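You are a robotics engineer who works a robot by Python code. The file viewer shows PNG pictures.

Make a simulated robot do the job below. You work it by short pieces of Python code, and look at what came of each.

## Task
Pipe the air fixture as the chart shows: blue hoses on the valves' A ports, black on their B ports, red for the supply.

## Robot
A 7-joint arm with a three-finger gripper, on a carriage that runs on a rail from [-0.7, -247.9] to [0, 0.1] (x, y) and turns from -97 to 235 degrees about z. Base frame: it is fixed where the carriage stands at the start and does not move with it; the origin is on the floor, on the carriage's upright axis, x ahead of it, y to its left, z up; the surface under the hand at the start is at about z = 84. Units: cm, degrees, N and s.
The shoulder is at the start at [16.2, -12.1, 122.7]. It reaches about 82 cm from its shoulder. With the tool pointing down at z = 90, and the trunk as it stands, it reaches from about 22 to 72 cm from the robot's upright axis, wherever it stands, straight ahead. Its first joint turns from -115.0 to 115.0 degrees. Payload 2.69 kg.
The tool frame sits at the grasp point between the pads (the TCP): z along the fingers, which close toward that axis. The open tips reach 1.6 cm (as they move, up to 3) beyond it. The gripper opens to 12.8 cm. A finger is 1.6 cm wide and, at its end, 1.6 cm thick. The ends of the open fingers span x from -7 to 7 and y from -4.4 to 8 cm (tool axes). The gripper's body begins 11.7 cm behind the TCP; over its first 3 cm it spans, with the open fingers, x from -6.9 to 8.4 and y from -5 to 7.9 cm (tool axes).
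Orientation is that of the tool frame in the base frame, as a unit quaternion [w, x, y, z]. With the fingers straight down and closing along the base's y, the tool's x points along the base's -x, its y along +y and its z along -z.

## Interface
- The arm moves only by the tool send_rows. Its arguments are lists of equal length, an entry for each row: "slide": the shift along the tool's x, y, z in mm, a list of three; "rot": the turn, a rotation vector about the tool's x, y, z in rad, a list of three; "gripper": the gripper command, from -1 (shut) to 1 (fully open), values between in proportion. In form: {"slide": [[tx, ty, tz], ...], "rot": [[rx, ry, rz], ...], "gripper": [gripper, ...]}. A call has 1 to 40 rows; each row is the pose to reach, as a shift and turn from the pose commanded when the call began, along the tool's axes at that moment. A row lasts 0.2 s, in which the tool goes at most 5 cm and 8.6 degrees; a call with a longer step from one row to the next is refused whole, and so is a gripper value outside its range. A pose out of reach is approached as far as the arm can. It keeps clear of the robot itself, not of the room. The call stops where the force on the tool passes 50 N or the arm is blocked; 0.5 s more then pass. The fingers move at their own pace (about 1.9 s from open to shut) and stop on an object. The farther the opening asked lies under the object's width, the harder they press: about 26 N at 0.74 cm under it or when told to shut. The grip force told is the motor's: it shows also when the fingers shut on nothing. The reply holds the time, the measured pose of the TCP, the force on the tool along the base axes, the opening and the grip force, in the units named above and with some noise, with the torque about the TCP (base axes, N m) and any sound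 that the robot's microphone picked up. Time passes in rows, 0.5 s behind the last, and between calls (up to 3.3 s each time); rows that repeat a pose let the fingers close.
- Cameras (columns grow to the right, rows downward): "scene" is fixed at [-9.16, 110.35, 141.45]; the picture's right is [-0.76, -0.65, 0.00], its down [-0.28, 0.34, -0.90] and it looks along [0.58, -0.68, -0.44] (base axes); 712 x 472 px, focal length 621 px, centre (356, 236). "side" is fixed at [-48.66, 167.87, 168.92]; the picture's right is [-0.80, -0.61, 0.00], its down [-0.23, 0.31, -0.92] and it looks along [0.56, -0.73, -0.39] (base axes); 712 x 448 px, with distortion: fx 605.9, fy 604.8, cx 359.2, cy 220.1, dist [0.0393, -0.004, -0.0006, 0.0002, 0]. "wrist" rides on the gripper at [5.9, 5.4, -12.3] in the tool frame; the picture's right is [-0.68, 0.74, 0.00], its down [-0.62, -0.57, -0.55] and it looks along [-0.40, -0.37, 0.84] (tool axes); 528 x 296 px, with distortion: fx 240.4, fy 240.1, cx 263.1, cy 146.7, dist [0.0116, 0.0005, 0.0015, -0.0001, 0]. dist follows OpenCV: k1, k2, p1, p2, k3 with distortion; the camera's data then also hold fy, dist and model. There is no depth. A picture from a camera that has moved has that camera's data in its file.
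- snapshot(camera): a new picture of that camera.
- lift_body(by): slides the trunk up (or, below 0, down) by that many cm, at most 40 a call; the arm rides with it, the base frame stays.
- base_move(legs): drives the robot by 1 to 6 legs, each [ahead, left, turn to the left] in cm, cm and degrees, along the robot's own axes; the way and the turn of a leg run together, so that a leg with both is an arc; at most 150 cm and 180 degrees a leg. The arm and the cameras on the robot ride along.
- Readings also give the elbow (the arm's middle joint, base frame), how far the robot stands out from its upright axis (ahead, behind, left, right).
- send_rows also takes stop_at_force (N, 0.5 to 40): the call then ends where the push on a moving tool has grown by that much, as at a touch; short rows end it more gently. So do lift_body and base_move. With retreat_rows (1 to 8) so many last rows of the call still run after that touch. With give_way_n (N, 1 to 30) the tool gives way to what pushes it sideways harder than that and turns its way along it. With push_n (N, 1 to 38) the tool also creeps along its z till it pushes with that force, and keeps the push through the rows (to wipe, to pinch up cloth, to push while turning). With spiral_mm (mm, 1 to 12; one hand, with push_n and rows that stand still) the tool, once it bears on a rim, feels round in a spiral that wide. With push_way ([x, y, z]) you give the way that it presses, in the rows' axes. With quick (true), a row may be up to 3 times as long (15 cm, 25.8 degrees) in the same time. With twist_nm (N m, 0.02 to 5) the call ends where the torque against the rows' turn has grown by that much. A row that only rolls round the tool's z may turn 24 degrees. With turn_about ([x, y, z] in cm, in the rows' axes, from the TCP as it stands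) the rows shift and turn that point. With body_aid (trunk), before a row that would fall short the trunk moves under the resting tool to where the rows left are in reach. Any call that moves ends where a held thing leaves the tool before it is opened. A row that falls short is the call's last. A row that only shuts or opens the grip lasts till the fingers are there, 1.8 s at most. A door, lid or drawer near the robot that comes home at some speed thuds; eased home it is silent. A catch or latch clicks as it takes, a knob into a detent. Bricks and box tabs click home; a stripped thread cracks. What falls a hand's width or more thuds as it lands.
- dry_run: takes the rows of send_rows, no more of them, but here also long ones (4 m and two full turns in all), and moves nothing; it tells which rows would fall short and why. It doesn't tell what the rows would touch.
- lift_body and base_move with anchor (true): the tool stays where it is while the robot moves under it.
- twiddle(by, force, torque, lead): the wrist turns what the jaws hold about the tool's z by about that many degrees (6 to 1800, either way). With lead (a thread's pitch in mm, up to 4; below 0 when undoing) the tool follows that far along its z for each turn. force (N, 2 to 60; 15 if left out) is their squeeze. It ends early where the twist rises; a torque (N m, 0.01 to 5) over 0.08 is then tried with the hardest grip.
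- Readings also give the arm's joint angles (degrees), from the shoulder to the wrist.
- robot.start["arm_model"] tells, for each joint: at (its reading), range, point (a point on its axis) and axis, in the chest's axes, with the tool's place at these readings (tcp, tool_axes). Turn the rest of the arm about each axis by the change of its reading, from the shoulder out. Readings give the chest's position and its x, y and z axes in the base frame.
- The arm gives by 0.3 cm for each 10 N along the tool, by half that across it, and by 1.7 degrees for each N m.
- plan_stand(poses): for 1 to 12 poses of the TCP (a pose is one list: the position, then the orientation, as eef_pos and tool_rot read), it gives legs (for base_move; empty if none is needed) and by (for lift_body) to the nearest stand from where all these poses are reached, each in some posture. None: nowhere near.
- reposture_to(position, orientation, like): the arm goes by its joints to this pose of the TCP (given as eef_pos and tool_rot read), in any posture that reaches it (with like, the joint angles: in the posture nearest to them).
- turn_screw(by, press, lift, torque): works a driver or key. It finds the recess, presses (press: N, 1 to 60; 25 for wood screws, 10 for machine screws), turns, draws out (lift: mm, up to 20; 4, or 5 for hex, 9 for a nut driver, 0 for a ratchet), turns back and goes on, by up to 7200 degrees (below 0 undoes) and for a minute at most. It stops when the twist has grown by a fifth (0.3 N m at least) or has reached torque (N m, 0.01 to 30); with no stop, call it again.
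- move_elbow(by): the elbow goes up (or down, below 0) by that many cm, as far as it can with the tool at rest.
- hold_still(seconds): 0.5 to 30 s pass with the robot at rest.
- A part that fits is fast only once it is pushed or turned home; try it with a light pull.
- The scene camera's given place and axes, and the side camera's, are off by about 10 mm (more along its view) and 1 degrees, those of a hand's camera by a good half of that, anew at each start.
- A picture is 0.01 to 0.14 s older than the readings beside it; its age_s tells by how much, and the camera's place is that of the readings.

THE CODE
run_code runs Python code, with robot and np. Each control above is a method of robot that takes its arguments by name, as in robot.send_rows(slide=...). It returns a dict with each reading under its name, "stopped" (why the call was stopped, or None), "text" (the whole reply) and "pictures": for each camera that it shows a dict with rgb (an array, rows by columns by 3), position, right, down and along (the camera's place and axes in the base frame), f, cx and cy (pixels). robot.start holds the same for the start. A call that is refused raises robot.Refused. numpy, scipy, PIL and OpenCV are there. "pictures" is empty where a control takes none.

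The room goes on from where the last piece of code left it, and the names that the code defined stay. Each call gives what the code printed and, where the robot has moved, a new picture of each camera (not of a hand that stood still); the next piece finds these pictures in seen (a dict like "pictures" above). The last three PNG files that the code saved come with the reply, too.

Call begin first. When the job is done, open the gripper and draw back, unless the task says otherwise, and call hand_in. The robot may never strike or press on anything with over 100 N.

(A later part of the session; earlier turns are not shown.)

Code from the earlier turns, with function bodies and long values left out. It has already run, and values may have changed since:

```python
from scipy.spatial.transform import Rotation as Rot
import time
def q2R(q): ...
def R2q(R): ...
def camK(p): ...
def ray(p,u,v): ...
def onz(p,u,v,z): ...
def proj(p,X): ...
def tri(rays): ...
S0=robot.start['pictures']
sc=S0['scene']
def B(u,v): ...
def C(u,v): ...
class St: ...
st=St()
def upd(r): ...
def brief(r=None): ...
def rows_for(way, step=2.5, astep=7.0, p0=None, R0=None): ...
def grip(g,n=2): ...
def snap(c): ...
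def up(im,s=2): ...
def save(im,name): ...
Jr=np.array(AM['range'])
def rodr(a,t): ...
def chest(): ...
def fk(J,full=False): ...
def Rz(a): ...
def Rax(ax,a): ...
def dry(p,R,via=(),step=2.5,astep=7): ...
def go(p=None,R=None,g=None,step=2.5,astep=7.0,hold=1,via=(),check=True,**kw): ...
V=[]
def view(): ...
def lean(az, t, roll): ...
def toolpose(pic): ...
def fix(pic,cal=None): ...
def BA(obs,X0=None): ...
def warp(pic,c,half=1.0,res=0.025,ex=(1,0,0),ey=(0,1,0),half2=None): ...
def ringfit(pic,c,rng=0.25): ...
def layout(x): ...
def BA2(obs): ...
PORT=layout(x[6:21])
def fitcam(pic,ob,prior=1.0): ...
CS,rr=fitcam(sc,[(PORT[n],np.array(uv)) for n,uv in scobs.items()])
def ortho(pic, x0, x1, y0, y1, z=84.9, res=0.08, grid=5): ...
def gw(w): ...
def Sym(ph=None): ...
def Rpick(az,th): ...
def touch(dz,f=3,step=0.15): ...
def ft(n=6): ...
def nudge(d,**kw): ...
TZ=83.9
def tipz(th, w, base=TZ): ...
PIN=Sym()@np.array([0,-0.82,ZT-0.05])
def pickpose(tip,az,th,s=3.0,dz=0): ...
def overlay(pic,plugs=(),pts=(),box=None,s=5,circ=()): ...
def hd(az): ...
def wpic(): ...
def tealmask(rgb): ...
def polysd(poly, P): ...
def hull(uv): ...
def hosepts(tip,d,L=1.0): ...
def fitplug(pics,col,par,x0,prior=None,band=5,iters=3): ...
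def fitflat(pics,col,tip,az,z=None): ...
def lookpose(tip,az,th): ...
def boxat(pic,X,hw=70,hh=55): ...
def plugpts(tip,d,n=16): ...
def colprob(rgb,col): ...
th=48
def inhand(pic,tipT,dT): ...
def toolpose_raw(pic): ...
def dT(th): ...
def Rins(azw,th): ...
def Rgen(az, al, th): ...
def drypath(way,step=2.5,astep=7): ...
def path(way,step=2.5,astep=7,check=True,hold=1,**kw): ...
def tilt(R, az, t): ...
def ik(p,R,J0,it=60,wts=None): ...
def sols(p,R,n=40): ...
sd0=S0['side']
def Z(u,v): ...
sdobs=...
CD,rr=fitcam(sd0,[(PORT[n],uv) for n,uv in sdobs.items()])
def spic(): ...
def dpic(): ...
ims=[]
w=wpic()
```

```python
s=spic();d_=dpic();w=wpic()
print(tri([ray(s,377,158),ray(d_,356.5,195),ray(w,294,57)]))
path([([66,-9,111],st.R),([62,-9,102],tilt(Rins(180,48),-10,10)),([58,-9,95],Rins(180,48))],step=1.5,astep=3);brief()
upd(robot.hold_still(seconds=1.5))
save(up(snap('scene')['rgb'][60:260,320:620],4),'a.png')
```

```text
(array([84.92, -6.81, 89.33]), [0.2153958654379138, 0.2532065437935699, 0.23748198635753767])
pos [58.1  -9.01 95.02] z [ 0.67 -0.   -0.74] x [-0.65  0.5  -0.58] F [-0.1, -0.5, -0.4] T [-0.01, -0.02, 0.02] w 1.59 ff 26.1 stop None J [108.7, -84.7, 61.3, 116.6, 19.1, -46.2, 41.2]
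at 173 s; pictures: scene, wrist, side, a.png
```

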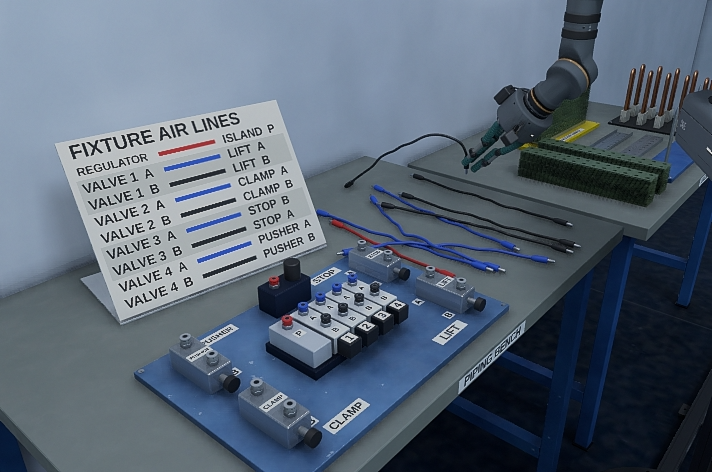

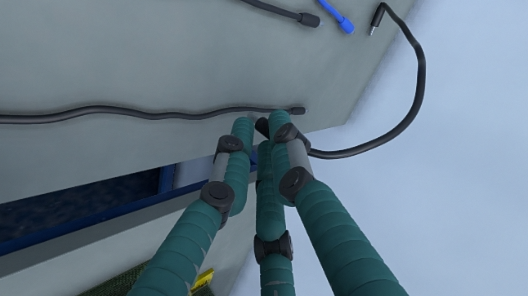

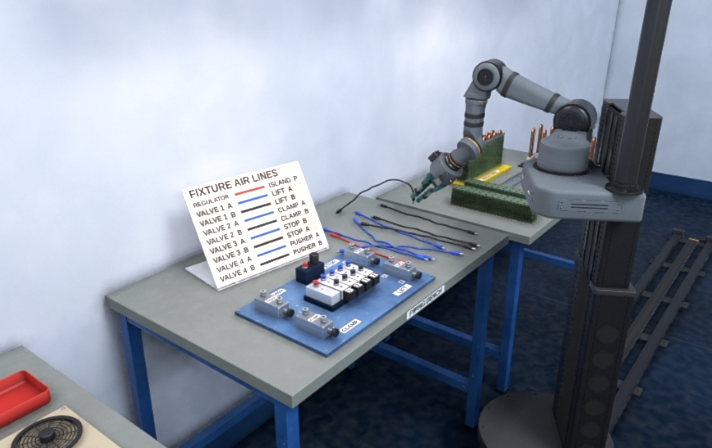

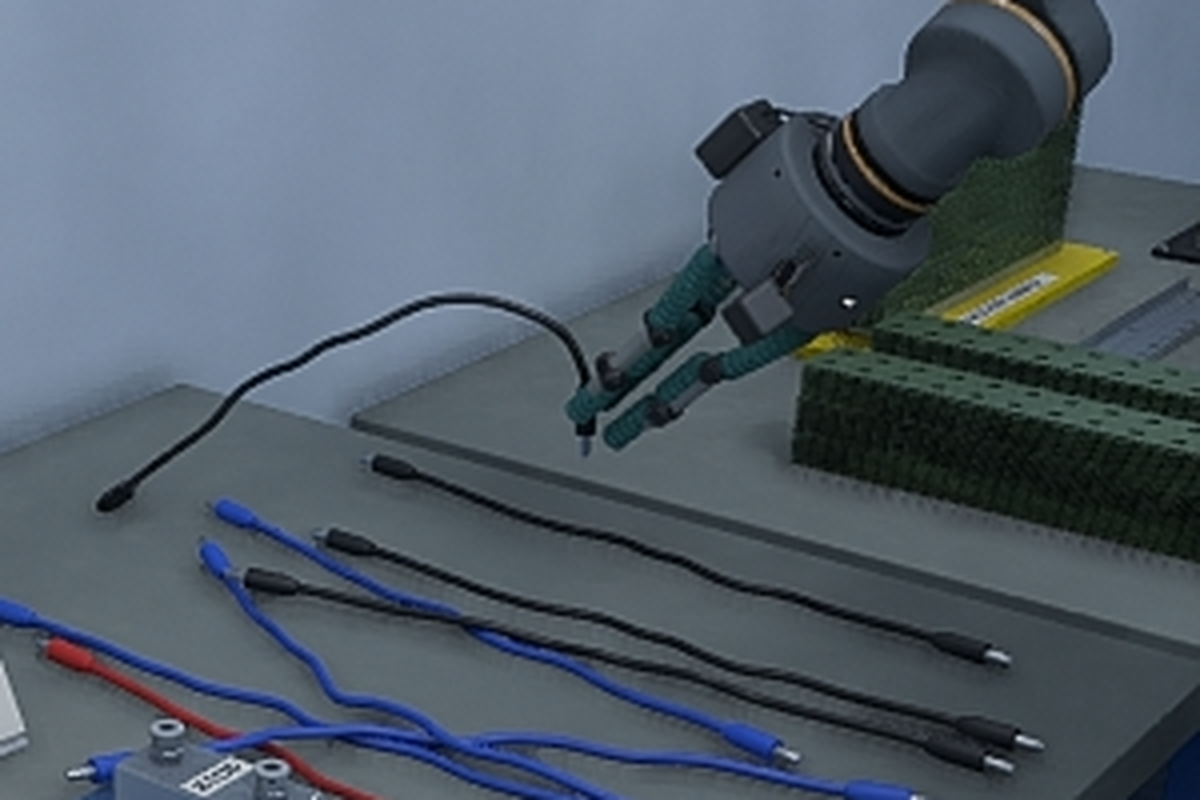

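```python
Rt=tilt(Rins(180,48),-10,22)
path([([63,-9,105],Rt),([64,-11,118],Rt)],step=1.5,astep=3);brief()
upd(robot.hold_still(seconds=2.5))
s=spic();d_=dpic();w=wpic()
save(up(s['rgb'][0:260,320:620],3),'a.png')
save(ortho(w,60,95,-25,10,z=87.5,res=0.05),'b.png')
```

```text
Traceback (most recent call last):
  File "code28", line 3, in <module>
    path([([63,-9,105],Rt),([64,-11,118],Rt)],step=1.5,astep=3);brief()
    ~~~~^^^^^^^^^^^^^^^^^^^^^^^^^^^^^^^^^^^^^^^^^^^^^^^^^^^^^^^
  File "code22", line 14, in path
    if 'every row is in reach' not in t: raise Exception('DRY: '+t)
                                         ^^^^^^^^^^^^^^^^^^^^^^^^^^
Exception: DRY: would fall short: row 12, 13, 14, 15, 16, 17 (row 12: joint 7 at its end (1 is at the shoulder); short by 0.5 cm and 0.0 degrees; another posture of the arm reaches the last pose; with body_aid the robot looks for a place from which the rows are in reach)
at 174 s; pictures: scene, wrist, side
```

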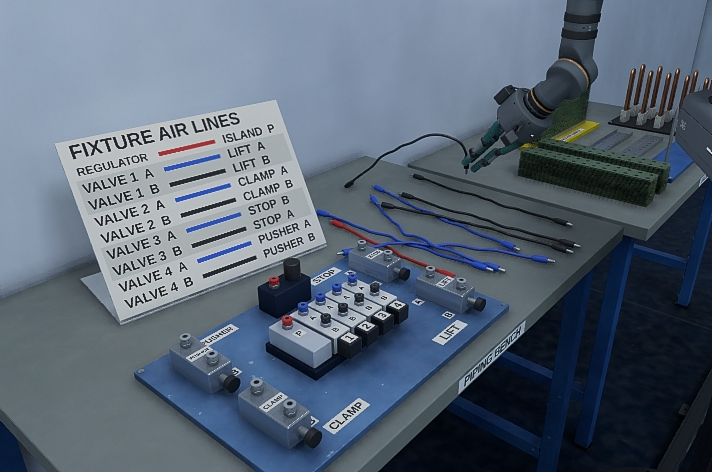

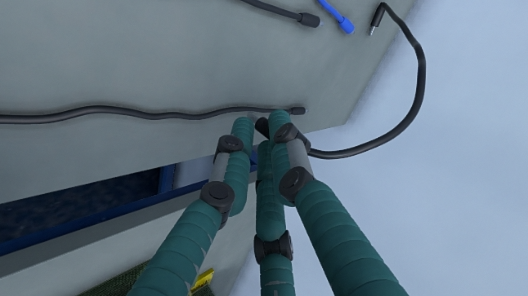

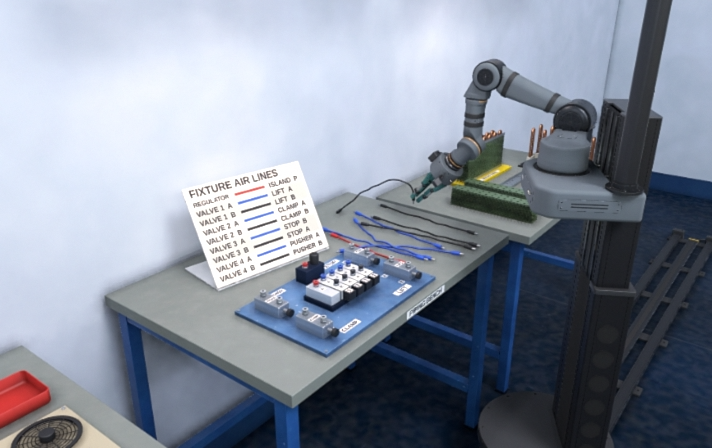

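```python
def Jnow(): return np.array(st.r['joint angles'],float)
def ikfix(p,R,J0,j1,it=60):
    J=np.array(J0,float);J[0]=j1
    for k in range(it):
        pp,RR,P,A=fk(J,True)
        e=np.r_[p-pp,20*Rot.from_matrix(R@RR.T).as_rotvec()]
        if np.abs(e).max()<0.01: break
        Jm=np.r_[np.cross(A,pp-P).T,20*A.T][:,1:]
        dq=np.degrees(Jm.T@np.linalg.solve(Jm@Jm.T+0.1*np.eye(6),e)); dq*=min(1,20/np.abs(dq).max())
        J[1:]+=dq; J[4:]=(J[4:]+180)%360-180; J[:4]=np.clip(J[:4],Jr[:4,0],Jr[:4,1])
    return J,np.abs(e).max()
def allsols(p,R):
    out=[]
    for j1 in range(-75,76,15):
        for s6,s5 in ((40,0),(-40,0),(40,150),(-40,-150)):
            J,e=ikfix(np.array(p,float),R,[0,-1.3*j1,55,85,s5,s6,0],j1)
            if e<0.03 and np.all(J>Jr[:,0]+3) and np.all(J<Jr[:,1]-3) and not any(np.abs(J-o).max()<2 for o in out): out.append(J)
    return out
def best(p,R,near=None,wn=0.3):
    S=allsols(p,R); near=Jnow() if near is None else near
    def c(J): return abs(J[4])+2*max(0,abs(J[6])-140)+2*max(0,abs(J[1])-90)+2*max(0,J[3]-125)+2*max(0,25-J[3])+1.0*max(0,20-abs(J[5]))+wn*np.abs(J-near).sum()/2
    return min(S,key=c) if S else None
def jway(J1,J0=None,n=None):
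    J0=Jnow() if J0 is None else J0; n=n or max(2,int(np.abs(J1-J0).max()/8))
    p0,R0=fk(J0); dp=st.p-p0
    return [(lambda a:(a[0]+dp*(1-t),a[1]))(fk(J0+(J1-J0)*t)) for t in np.linspace(0,1,n+1)[1:]]
def repose(p,R,J=None):
    J=best(p,R) if J is None else J
    r=upd(robot.reposture_to(position=list(map(float,p)),orientation=list(map(float,R2q(R))),like=list(map(float,J))))
    if r['stopped']: print('STOPPED',r['stopped'])
    return r
t0=time.time()
J=best([63,-10,117],Rt);print(J,time.time()-t0)
way=jway(J);print(np.array([p for p,R in way]));print(drypath(way))
```

```text
[ 75.   -39.    25.5   96.79  -3.09  44.18   8.69] 1.3202331066131592
[[ 59.63  -9.45  96.36]
 [ 60.96  -9.82  97.86]
 [ 62.09 -10.11  99.51]
 [ 63.02 -10.33 101.3 ]
 [ 63.72 -10.49 103.22]
 [ 64.2  -10.59 105.27]
 [ 64.44 -10.63 107.44]
 [ 64.44 -10.61 109.71]
 [ 64.2  -10.5  112.07]
 [ 63.72 -10.3  114.51]
 [ 63.   -10.   117.  ]]
every row is in reach
at 174 s; pictures: scene, wrist, side
```

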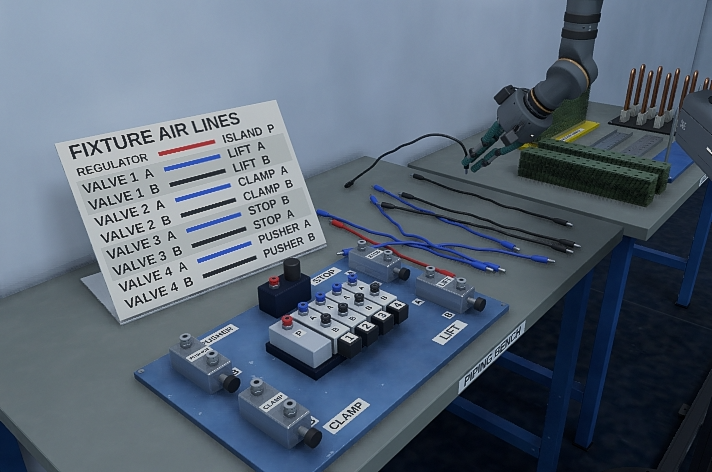

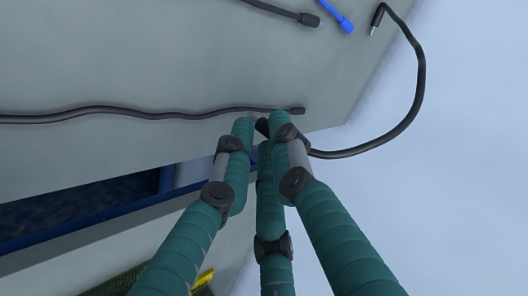

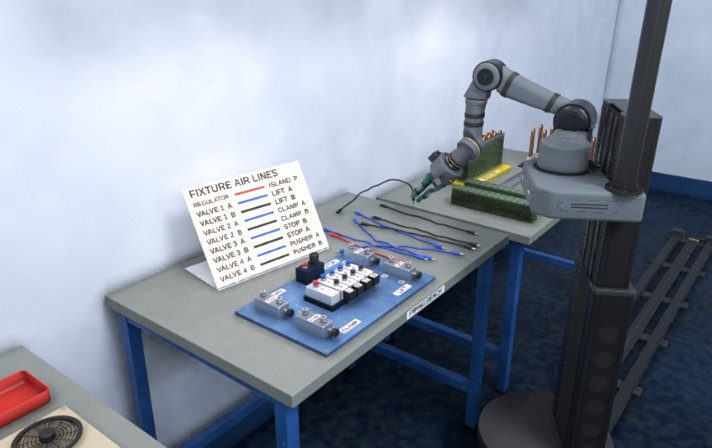

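```python
path(way,step=1.5,astep=3);brief()
upd(robot.hold_still(seconds=2.5))
s=spic();d_=dpic();w=wpic()
save(up(s['rgb'][0:260,320:620],3),'a.png')
save(ortho(w,60,95,-25,10,z=86,res=0.05),'b.png')
```

```text
pos [ 63.04 -10.01 117.  ] z [ 0.35  0.05 -0.94] x [-0.8   0.53 -0.27] F [0.3, 0.3, -0.3] T [-0.01, 0.0, -0.01] w 1.59 ff 26.1 stop None J [81.3, -47.4, 27.5, 93.0, -5.2, 45.9, 11.7]
at 182 s; pictures: scene, wrist, side, a.png, b.png
```

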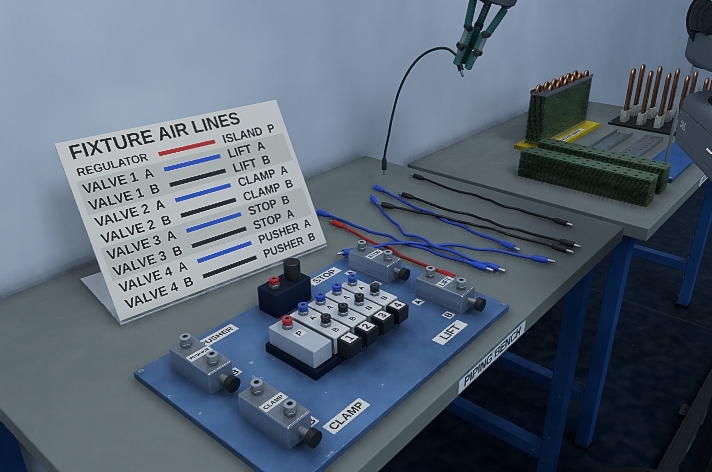

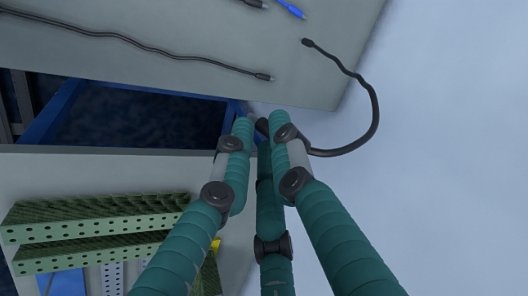

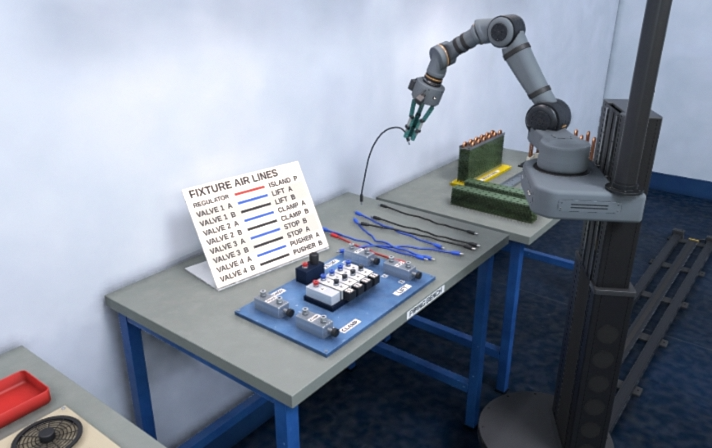

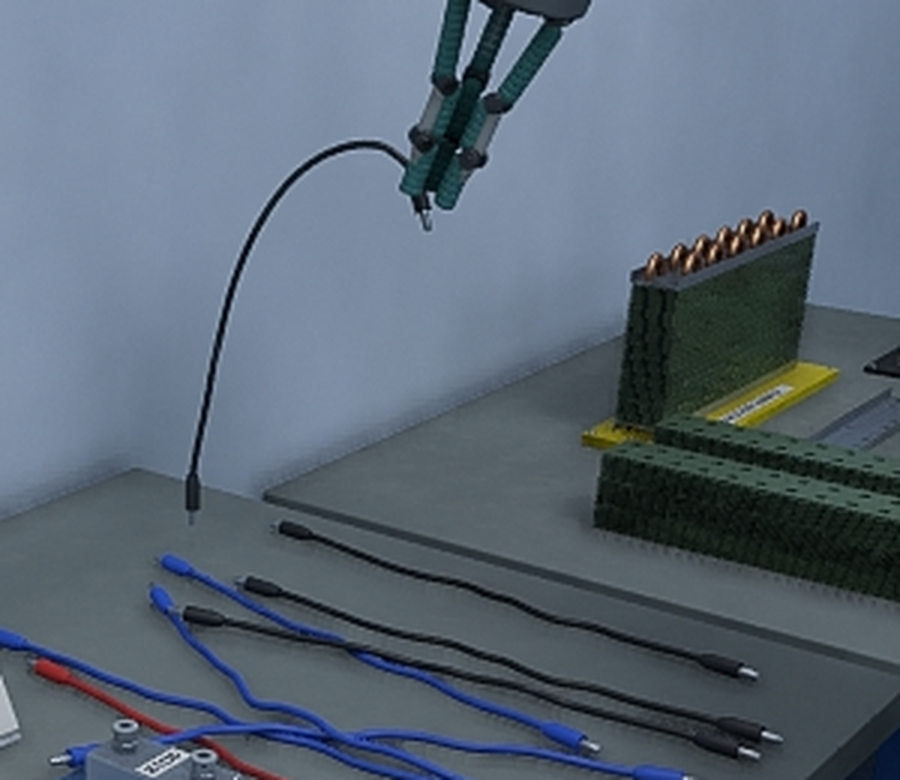

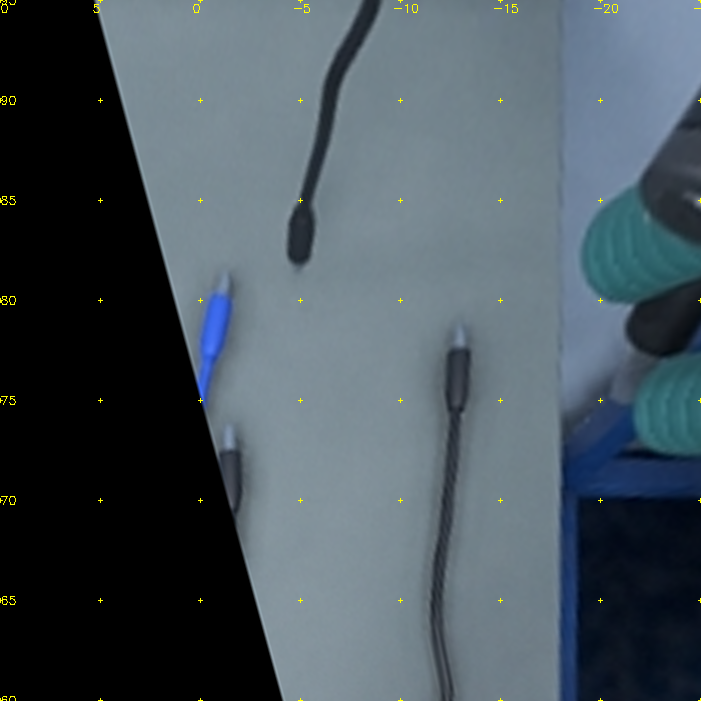

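```python
Rv=tilt(Rins(180,48),0,42)
path([([61,-13,117],Rt)],step=1); upd(robot.hold_still(seconds=1))
path([([58,-12.5,113],Rt),([50,-10,104],Rv),([44,-7,94],Rv),([42,-6.5,90],Rv)],step=1.5,astep=3);brief()
upd(robot.hold_still(seconds=1))
save(ortho(spic(),25,95,-20,30,z=84.5,res=0.07),'a.png')
```

```text
pos [41.95 -6.63 90.19] z [ 0.  0. -1.] x [-0.87  0.5  -0.  ] F [0.2, 0.1, -0.8] T [0.0, 0.04, 0.0] w 1.59 ff 26.1 stop None J [93.8, -72.1, 56.4, 122.3, 3.0, 1.3, 34.9]
at 194 s; pictures: scene, wrist, side, a.png
```

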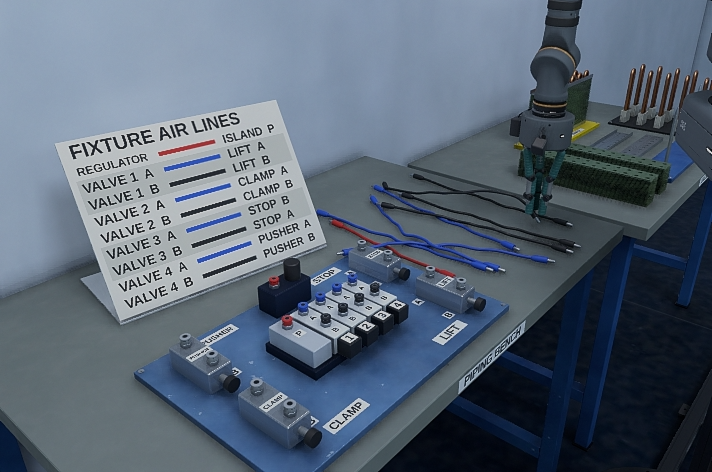

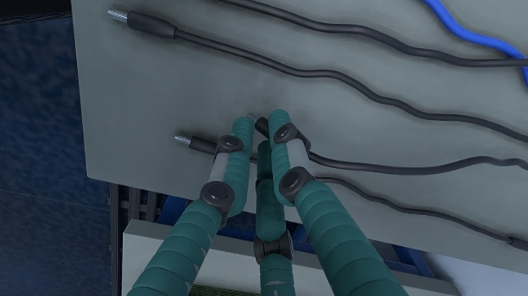

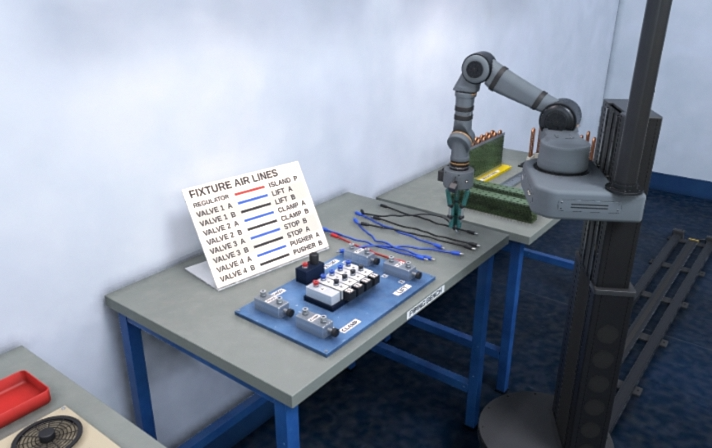

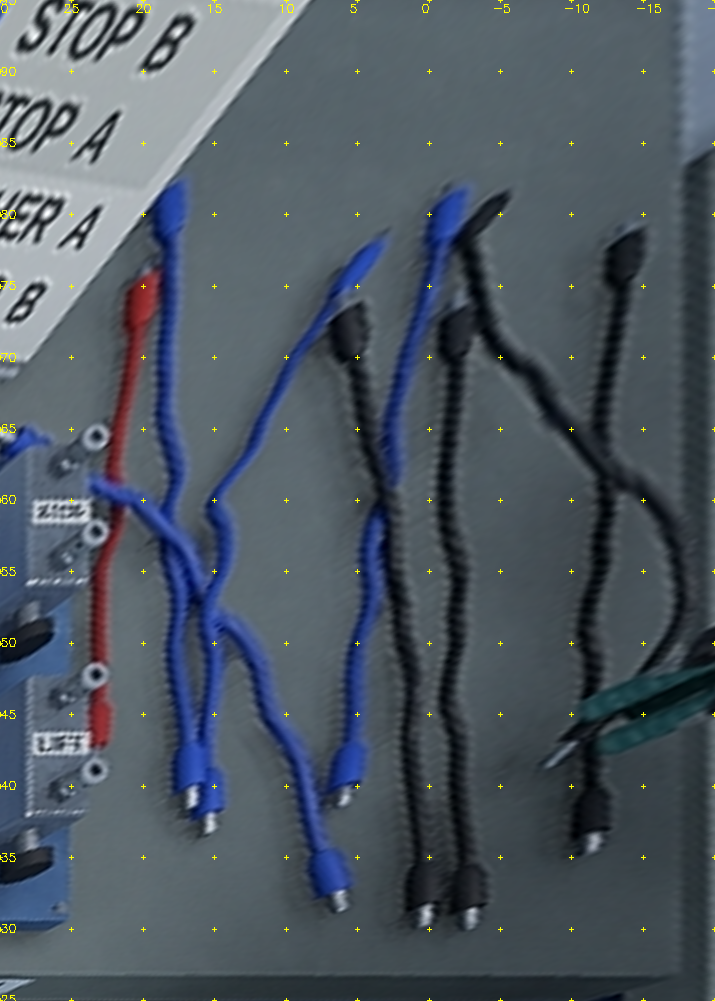

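```python
go([36,-6.5,89.5],step=1.0); go([36,-6.5,89.2],step=0.5,stop_at_force=4)
grip(gw(3.2),3); go(st.p+[0,0,10],step=1.5); brief()
save(ortho(spic(),25,95,-20,30,z=84.5,res=0.07),'a.png')
for nm,(p,R) in dict(red=pickpose([76,20.3,84.5],-5,48),b1=pickpose([82.5,18.5,84.5],0,48),b3=pickpose([63.7,32.7,84.5],70,48)).items(): print(nm,best(p,R))
def inspose(X,azw,tipT=None,d=None,th=48):
    R=Rins(azw,th); tipT=PIN+3*dT(th) if tipT is None else tipT
    return np.array(X)-R@tipT,R
for n,azs in dict(REG=(180,210,240),P=(160,180,210),UA=(210,230,250),UB=(210,230,250),CA=(200,240,270),A4=(180,220,260),SB=(180,220,260),LB=(150,180,220,260)).items():
    for a in azs: print(n,a,best(*inspose(PORT[n],a)))
```

```text
Traceback (most recent call last):
  File "code32", line 2, in <module>
    go([36,-6.5,89.5],step=1.0); go([36,-6.5,89.2],step=0.5,stop_at_force=4)
    ~~^^^^^^^^^^^^^^^^^^^^^^^^^
  File "code6", line 10, in go
    if 'every row is in reach' not in d['text']: raise Exception('DRY: '+d['text'])
                                                 ^^^^^^^^^^^^^^^^^^^^^^^^^^^^^^^^^^
Exception: DRY: would fall short: row 7 (row 7: the arm would meet the robot's body; short by 0.9 cm and 0.0 degrees; another posture of the arm reaches the last pose; with body_aid the robot looks for a place from which the rows are in reach)
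at 194 s; pictures: scene, wrist, side
```

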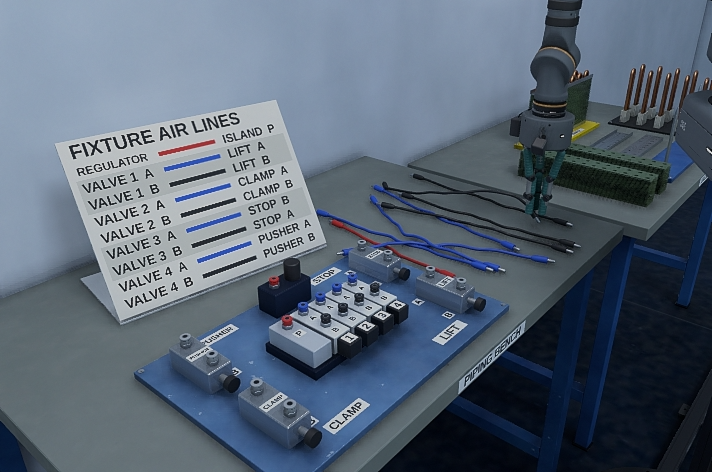

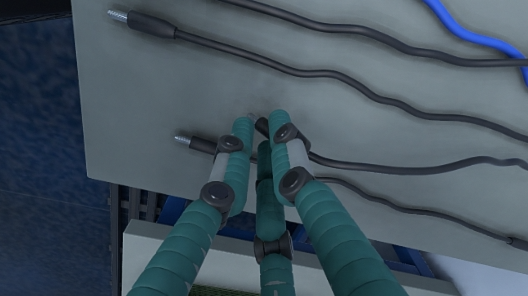

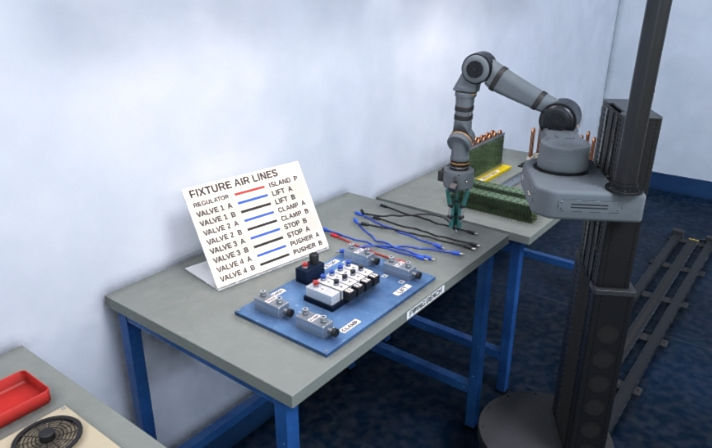

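```python
go([38.5,-6.5,89.5],step=1.0); go([38.5,-6.5,89.2],step=0.5,stop_at_force=4)
grip(gw(3.2),3); go(st.p+[4,0,10],step=1.5,via=[(st.p+[1,0,4],None)]); brief()
save(ortho(spic(),25,95,-20,30,z=84.5,res=0.07),'a.png')
for nm,(p,R) in dict(red=pickpose([76,20.3,84.5],-5,48),b1=pickpose([82.5,18.5,84.5],0,48),b3=pickpose([63.7,32.7,84.5],70,48)).items(): print(nm,best(p,R))
def inspose(X,azw,tipT=None,d=None,th=48):
    R=Rins(azw,th); tipT=PIN+3*dT(th) if tipT is None else tipT
    return np.array(X)-R@tipT,R
for n,azs in dict(REG=(180,210,240),P=(160,180,210),UA=(210,230,250),UB=(210,230,250),CA=(200,240,270),A4=(180,220,260),SB=(180,220,260),LB=(150,180,220,260)).items():
    for a in azs:
        p,R=inspose(PORT[n],a); print(n,a,best(p,R),robot.plan_stand(poses=[list(p)+list(R2q(R))])['text'][:100].replace('\n',' '))
```

```text
pos [42.58 -6.39 99.21] z [-0.    0.01 -1.  ] x [-0.87  0.5   0.01] F [0.1, 0.9, 0.8] T [0.01, 0.01, 0.0] w 3.15 ff 0.1 stop None J [80.3, -54.9, 35.1, 133.7, -1.4, 13.0, 29.9]
red [   0.     10.55   81.3    94.74   40.24  -51.82 -138.71]
b1 [ -15.     39.4    87.04   70.11   18.08  -29.4  -148.03]
b3 [  60.    -50.13   84.35   79.83  -51.46  -45.51 -119.05]
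REG 180 [ 15.   -54.1   78.36  55.44 -73.69  54.77 127.71] legs: [[0.0, 0.0, 90.0]] by: -10.0
REG 210 [-45.    38.26  64.05  95.73  19.46 -25.56  29.8 ] legs: [[0.0, 0.0, 60.0]] by: 0.0
REG 240 [ 30.   -48.34  66.22  88.65 -19.71 -20.7   50.73] legs: [[0.0, 0.0, 60.0]] by: 0.0
P 160 None legs: None by: None
P 180 [  0.   -49.27  79.46  52.74 -71.61  63.29 128.65] legs: [[0.0, 0.0, 90.0]] by: -10.0
P 210 [-45.    20.7   62.16 102.64  44.18 -33.38  25.32] legs: [[0.0, 0.0, 60.0]] by: 0.0
UA 210 [-45.    21.29  91.15  27.44 -45.27  31.2   74.72] legs: None by: None
UA 230 [-30.    10.08  80.05  53.93  -5.28   4.64  33.24] legs: [[0.0, 0.0, 90.0]] by: -10.0
UA 250 [  0.   -20.84  86.52  38.21  35.01  22.19 -28.7 ] legs: None by: None
UB 210 [  0.   -43.27  88.75  32.99 -61.85  42.63  98.91] legs: [[0.0, 0.0, 90.0]] by: -10.0
UB 230 [-45.    24.17  74.58  68.11  12.19  -5.52  21.59] legs: [[0.0, 0.0, 90.0]] by: -10.0
UB 250 [ 15.   -45.61  82.48  47.91  34.07  11.43 -16.03] legs: [[0.0, 0.0, 60.0]] by: -10.0
CA 200 [-15.   -37.38  82.59  47.67 -71.86  51.89 120.7 ] legs: [[0.0, 0.0, 90.0]] by: -10.0
CA 240 [-45.    19.43  67.31  89.31  -2.72 -21.67  40.29] legs: [[0.0, 0.0, 90.0]] by: 0.0
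CA 270 [ 30.   -64.41  88.55  33.44  35.23  28.71 -36.27] legs: [[0.0, 0.0, 60.0]] by: -10.0
A4 180 [-45.    22.24  59.13 116.61  69.31 -46.04  36.65] legs: [[0.0, 0.0, 30.0]] by: -10.0
A4 220 [-60.    68.67  58.52 120.68  -5.87 -48.01  42.91] legs: [] by: 0.0
A4 260 [ 30.   -37.71  59.05 117.02 -33.08 -45.52  45.97] legs: [] by: -10.0
SB 180 [-60.    62.09  59.9  124.84  40.43 -53.93  47.42] legs: [] by: -10.0
SB 220 [ 60.   -84.9   59.9  125.01  28.58 -54.56  46.25] legs: [] by: 0.0
SB 260 [ 45.   -38.57  60.18 121.18 -41.61 -49.82  41.39] legs: [] by: 0.0
LB 150 [-60.    28.2   59.82 127.24  97.35 -49.15  53.43] legs: [[0.0, 0.0, 30.0]] by: -10.0
LB 180 [ 15.   -86.85  59.86 131.29 102.13 -47.52  59.21] legs: [] by: 0.0
LB 220 [  75.   -127.07   59.8   128.5    52.32  -56.51   52.55] legs: [] by: 0.0
LB 260 [ 75.   -94.58  59.91 132.5   -7.91 -62.09  39.03] legs: [] by: 0.0
at 201 s; pictures: scene, wrist, side, a.png
```

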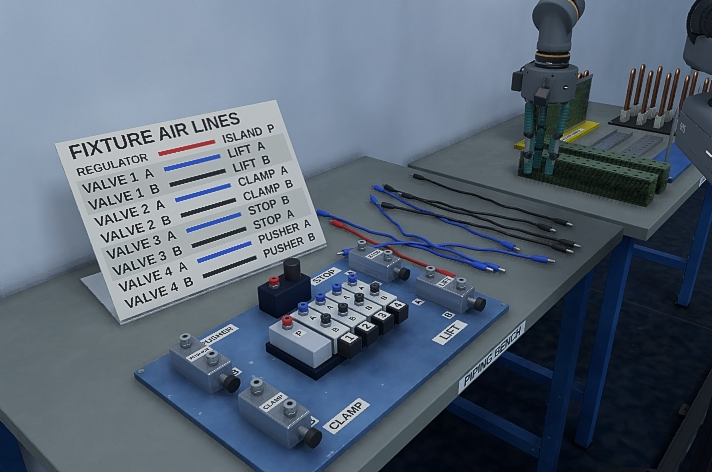

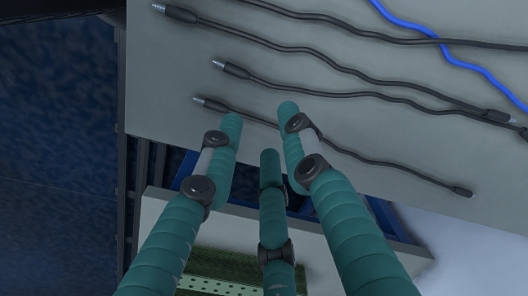

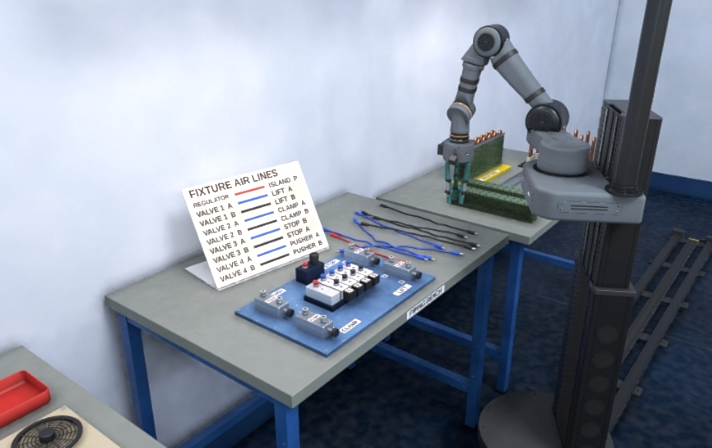

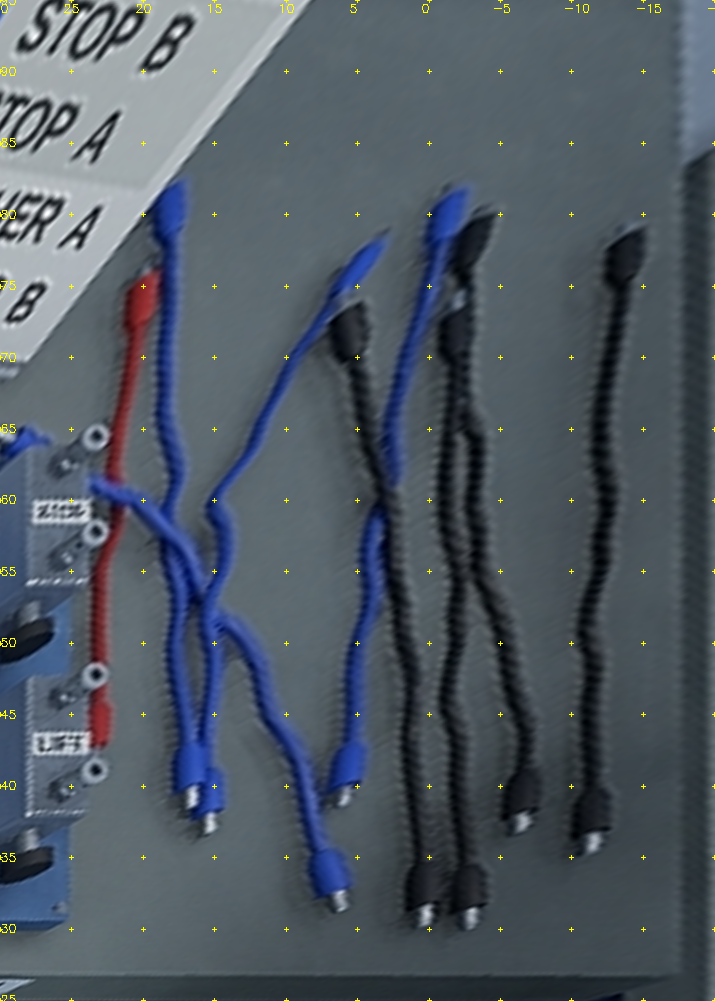

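```python
def moveto(p,R,zmin=None,step=2.5,astep=7,J=None):
    # joint-space move to a canonical posture
    p=np.array(p,float); J=best(p,R) if J is None else J
    if J is None: raise Exception('no IK')
    way=jway(J); way[-1]=(p,R)
    low=min(a[2] for a,b in way)
    if low<min(st.p[2],p[2])-1.5 or (zmin and low<zmin): raise Exception('path dips to %.1f'%low)
    t=drypath(way,step,astep)
    if 'every row is in reach' in t: return path(way,step,astep,check=False)
    print('reposture, as',t[:90]); return repose(p,R,J)
def look(tip,az,col,th=48,w=3.0,first=False):
    p,R=lookpose(tip,az,th); st.g=gw(w)
    if first: moveto(p+[0,0,4],R)
    go(p,R,hold=2)
    pic=wpic(); tip2,az2,e=fitflat([pic],col,np.array(tip,float),az); print('plug',tip2,round(az2,1),round(e,2))
    save(overlay(pic,[(tip2,hd(az2))],box=boxat(pic,tip2-3*hd(az2),90,70),s=5),'a.png')
    return tip2,az2
def settle(p,R,tol=0.08,n=3):
    for k in range(n):
        e=np.array(p)-st.p
        if np.linalg.norm(e)<tol: break
        go(p,R,hold=1,check=False)
def pinch_flat(tip,az,th=48,w=2.6,s=3.0,base=TZ):
    p,R=pickpose(tip,az,th,s)
    z0=tipz(th,w,base)
    go(np.r_[p[:2],z0+2.5],R,g=gw(w),hold=1)
    r=go(np.r_[p[:2],z0+0.9],R,step=1,stop_at_force=4)
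    if r['stopped']: return False
    settle(np.r_[p[:2],z0+0.9],R)
    r=go(np.r_[p[:2],z0-0.6],R,step=0.15,hold=0,stop_at_force=3,check=False)
    print('touch at',st.p,'expected',p[:2],round(z0,2))
    if st.p[2]>z0+0.25: print('HIGH touch'); return False
    nudge([0,0,-0.2]); grip(-1,3); brief()
    return True
print(st.r['chest position'])
tip,az=look([82.5,18.5,84.5],0,'blue',first=True); brief()
```

```text
[0.0, -0.11, 127.94]
reposture, as would fall short: row 40 (row 40: the arm can't take that pose from this posture; short by
plug [82.79 18.64 84.5 ] 2.1 0.18
pos [80.42 23.53 92.01] z [ 0.74  0.01 -0.67] x [ 0.58 -0.51  0.64] F [-0.3, 0.1, -0.1] T [0.02, -0.05, 0.01] w 2.95 ff 0.1 stop None J [-43.1, 67.5, 85.6, 37.4, -28.0, 11.6, -123.7]
at 206 s; pictures: scene, wrist, side, a.png
```

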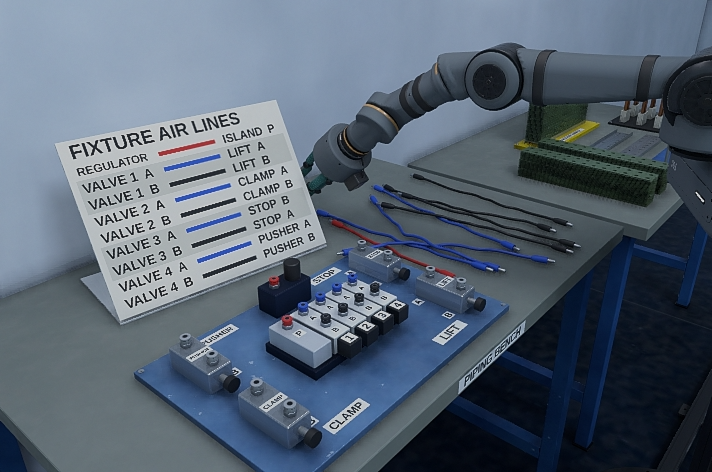

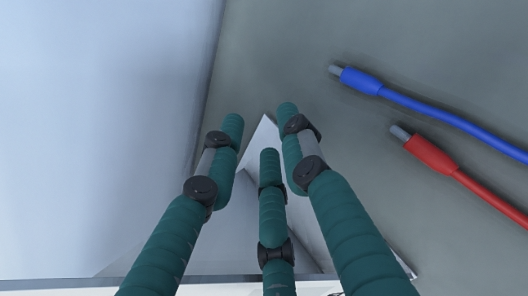

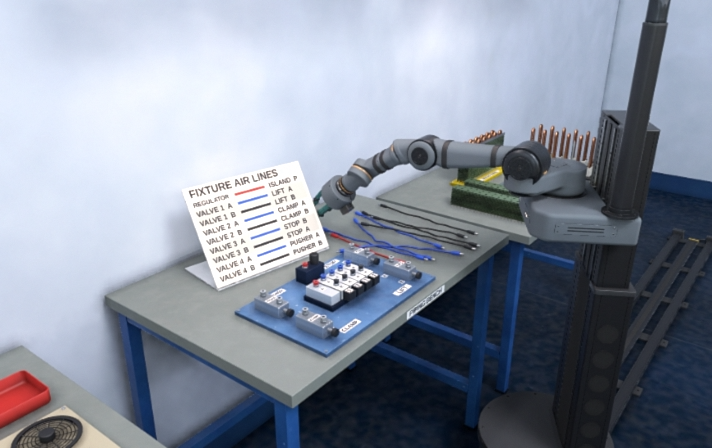

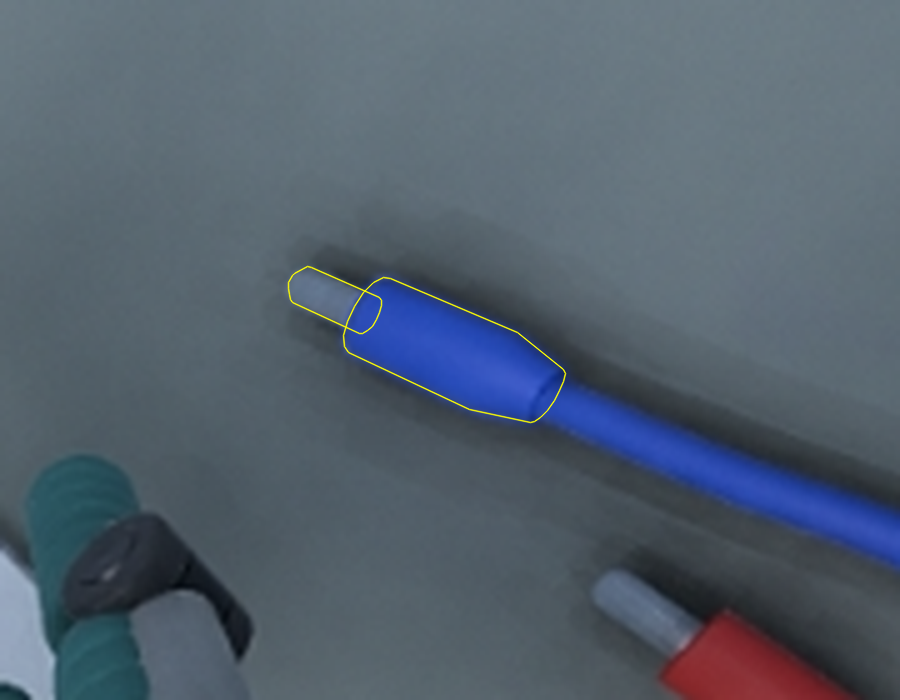

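```python
print(st.r['chest position'])
s0=fix(sc,CS);d0=fix(sd0,CD)
CH=[tri([ray(s0,*a),ray(d0,*b)]) for a,b in [((120,324),(218,290)),((327,245),(329,249)),((276,99.5),(298,161)),((55,143),(181,189))]]
print(CH)
CHP=np.array([c[0] for c in CH]); CHP[0]=onz(s0,120,324,84.2); CHP[1]=onz(s0,327,245,84.2)
uu,vv_=np.meshgrid(np.linspace(0,1,45),np.linspace(0,1,28))
CHS=((1-uu.ravel())[:,None]*((1-vv_.ravel())[:,None]*CHP[0]+vv_.ravel()[:,None]*CHP[3])+uu.ravel()[:,None]*((1-vv_.ravel())[:,None]*CHP[1]+vv_.ravel()[:,None]*CHP[2]))
print(CHP)
print('knob',tri([ray(s0,*B(686,128)),ray(d0,*Z(519,165)),ray(fix(V[0]['pic']),672/1.8,310/1.8)]))
save(overlay(s0,pts=[(x,y,z) for x in(36.2,44.2) for y in (68.3,71.7) for z in (84.8,88.8)]+[(x,y,z) for x in(41,51) for y in (41.7,60.6) for z in (84.8,89.7)]+[(x,y,z) for x in(56.2,60.4) for y in (46.5,54) for z in (84.8,89.7)],box=(120,230,520,472),s=4),'b.png')
if pinch_flat(tip,az):
    go(st.p+[0,0,0.7],step=0.5); go(st.p+[-0.3,-6,0],Rz(-12)@st.R,step=1); go(st.p+[0,0,-0.5],step=0.3,stop_at_force=3); grip(gw(3),3); go(st.p+[0,0,5])
tip,az=look([76,20.3,84.5],-5,'red')
```

```text
[-0.06, -0.07, 121.82]
[(array([75.06, 70.43, 84.62]), [0.03469868572584503, 0.034698685725847334]), (array([72.45, 24.82, 81.5 ]), [0.14993606896529316, 0.14993606896528586]), (array([ 83.12,  27.01, 110.98]), [0.022559075038137436, 0.022559075038105437]), (array([ 91.35,  67.23, 110.52]), [0.11061943196526905, 0.11061943196528319])]
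[[ 75.62  70.16  84.2 ]
 [ 69.07  28.49  84.2 ]
 [ 83.12  27.01 110.98]
 [ 91.35  67.23 110.52]]
knob (array([58.21, 48.17, 92.48]), [0.14713146336927263, 0.24858208617380487, 0.35654310899420927])
STOPPED stopped in row 11: the force on the tool changed by as much as was asked; the commanded pose now lies on the row's line, as far along as the tool got
touch at [78.28 18.4  87.42] expected [78.19 18.47] 87.25
pos [78.15 18.28 87.12] z [ 0.75  0.03 -0.67] x [ 0.6  -0.48  0.65] F [0.0, -0.1, 0.9] T [0.02, -0.01, -0.03] w 1.65 ff 25.9 stop None J [-42.9, 73.9, 86.8, 48.9, -24.6, -5.0, -124.8]
plug [76.51 20.17 84.5 ] -6.0 0.11
at 221 s; pictures: scene, wrist, side, b.png, a.png
```

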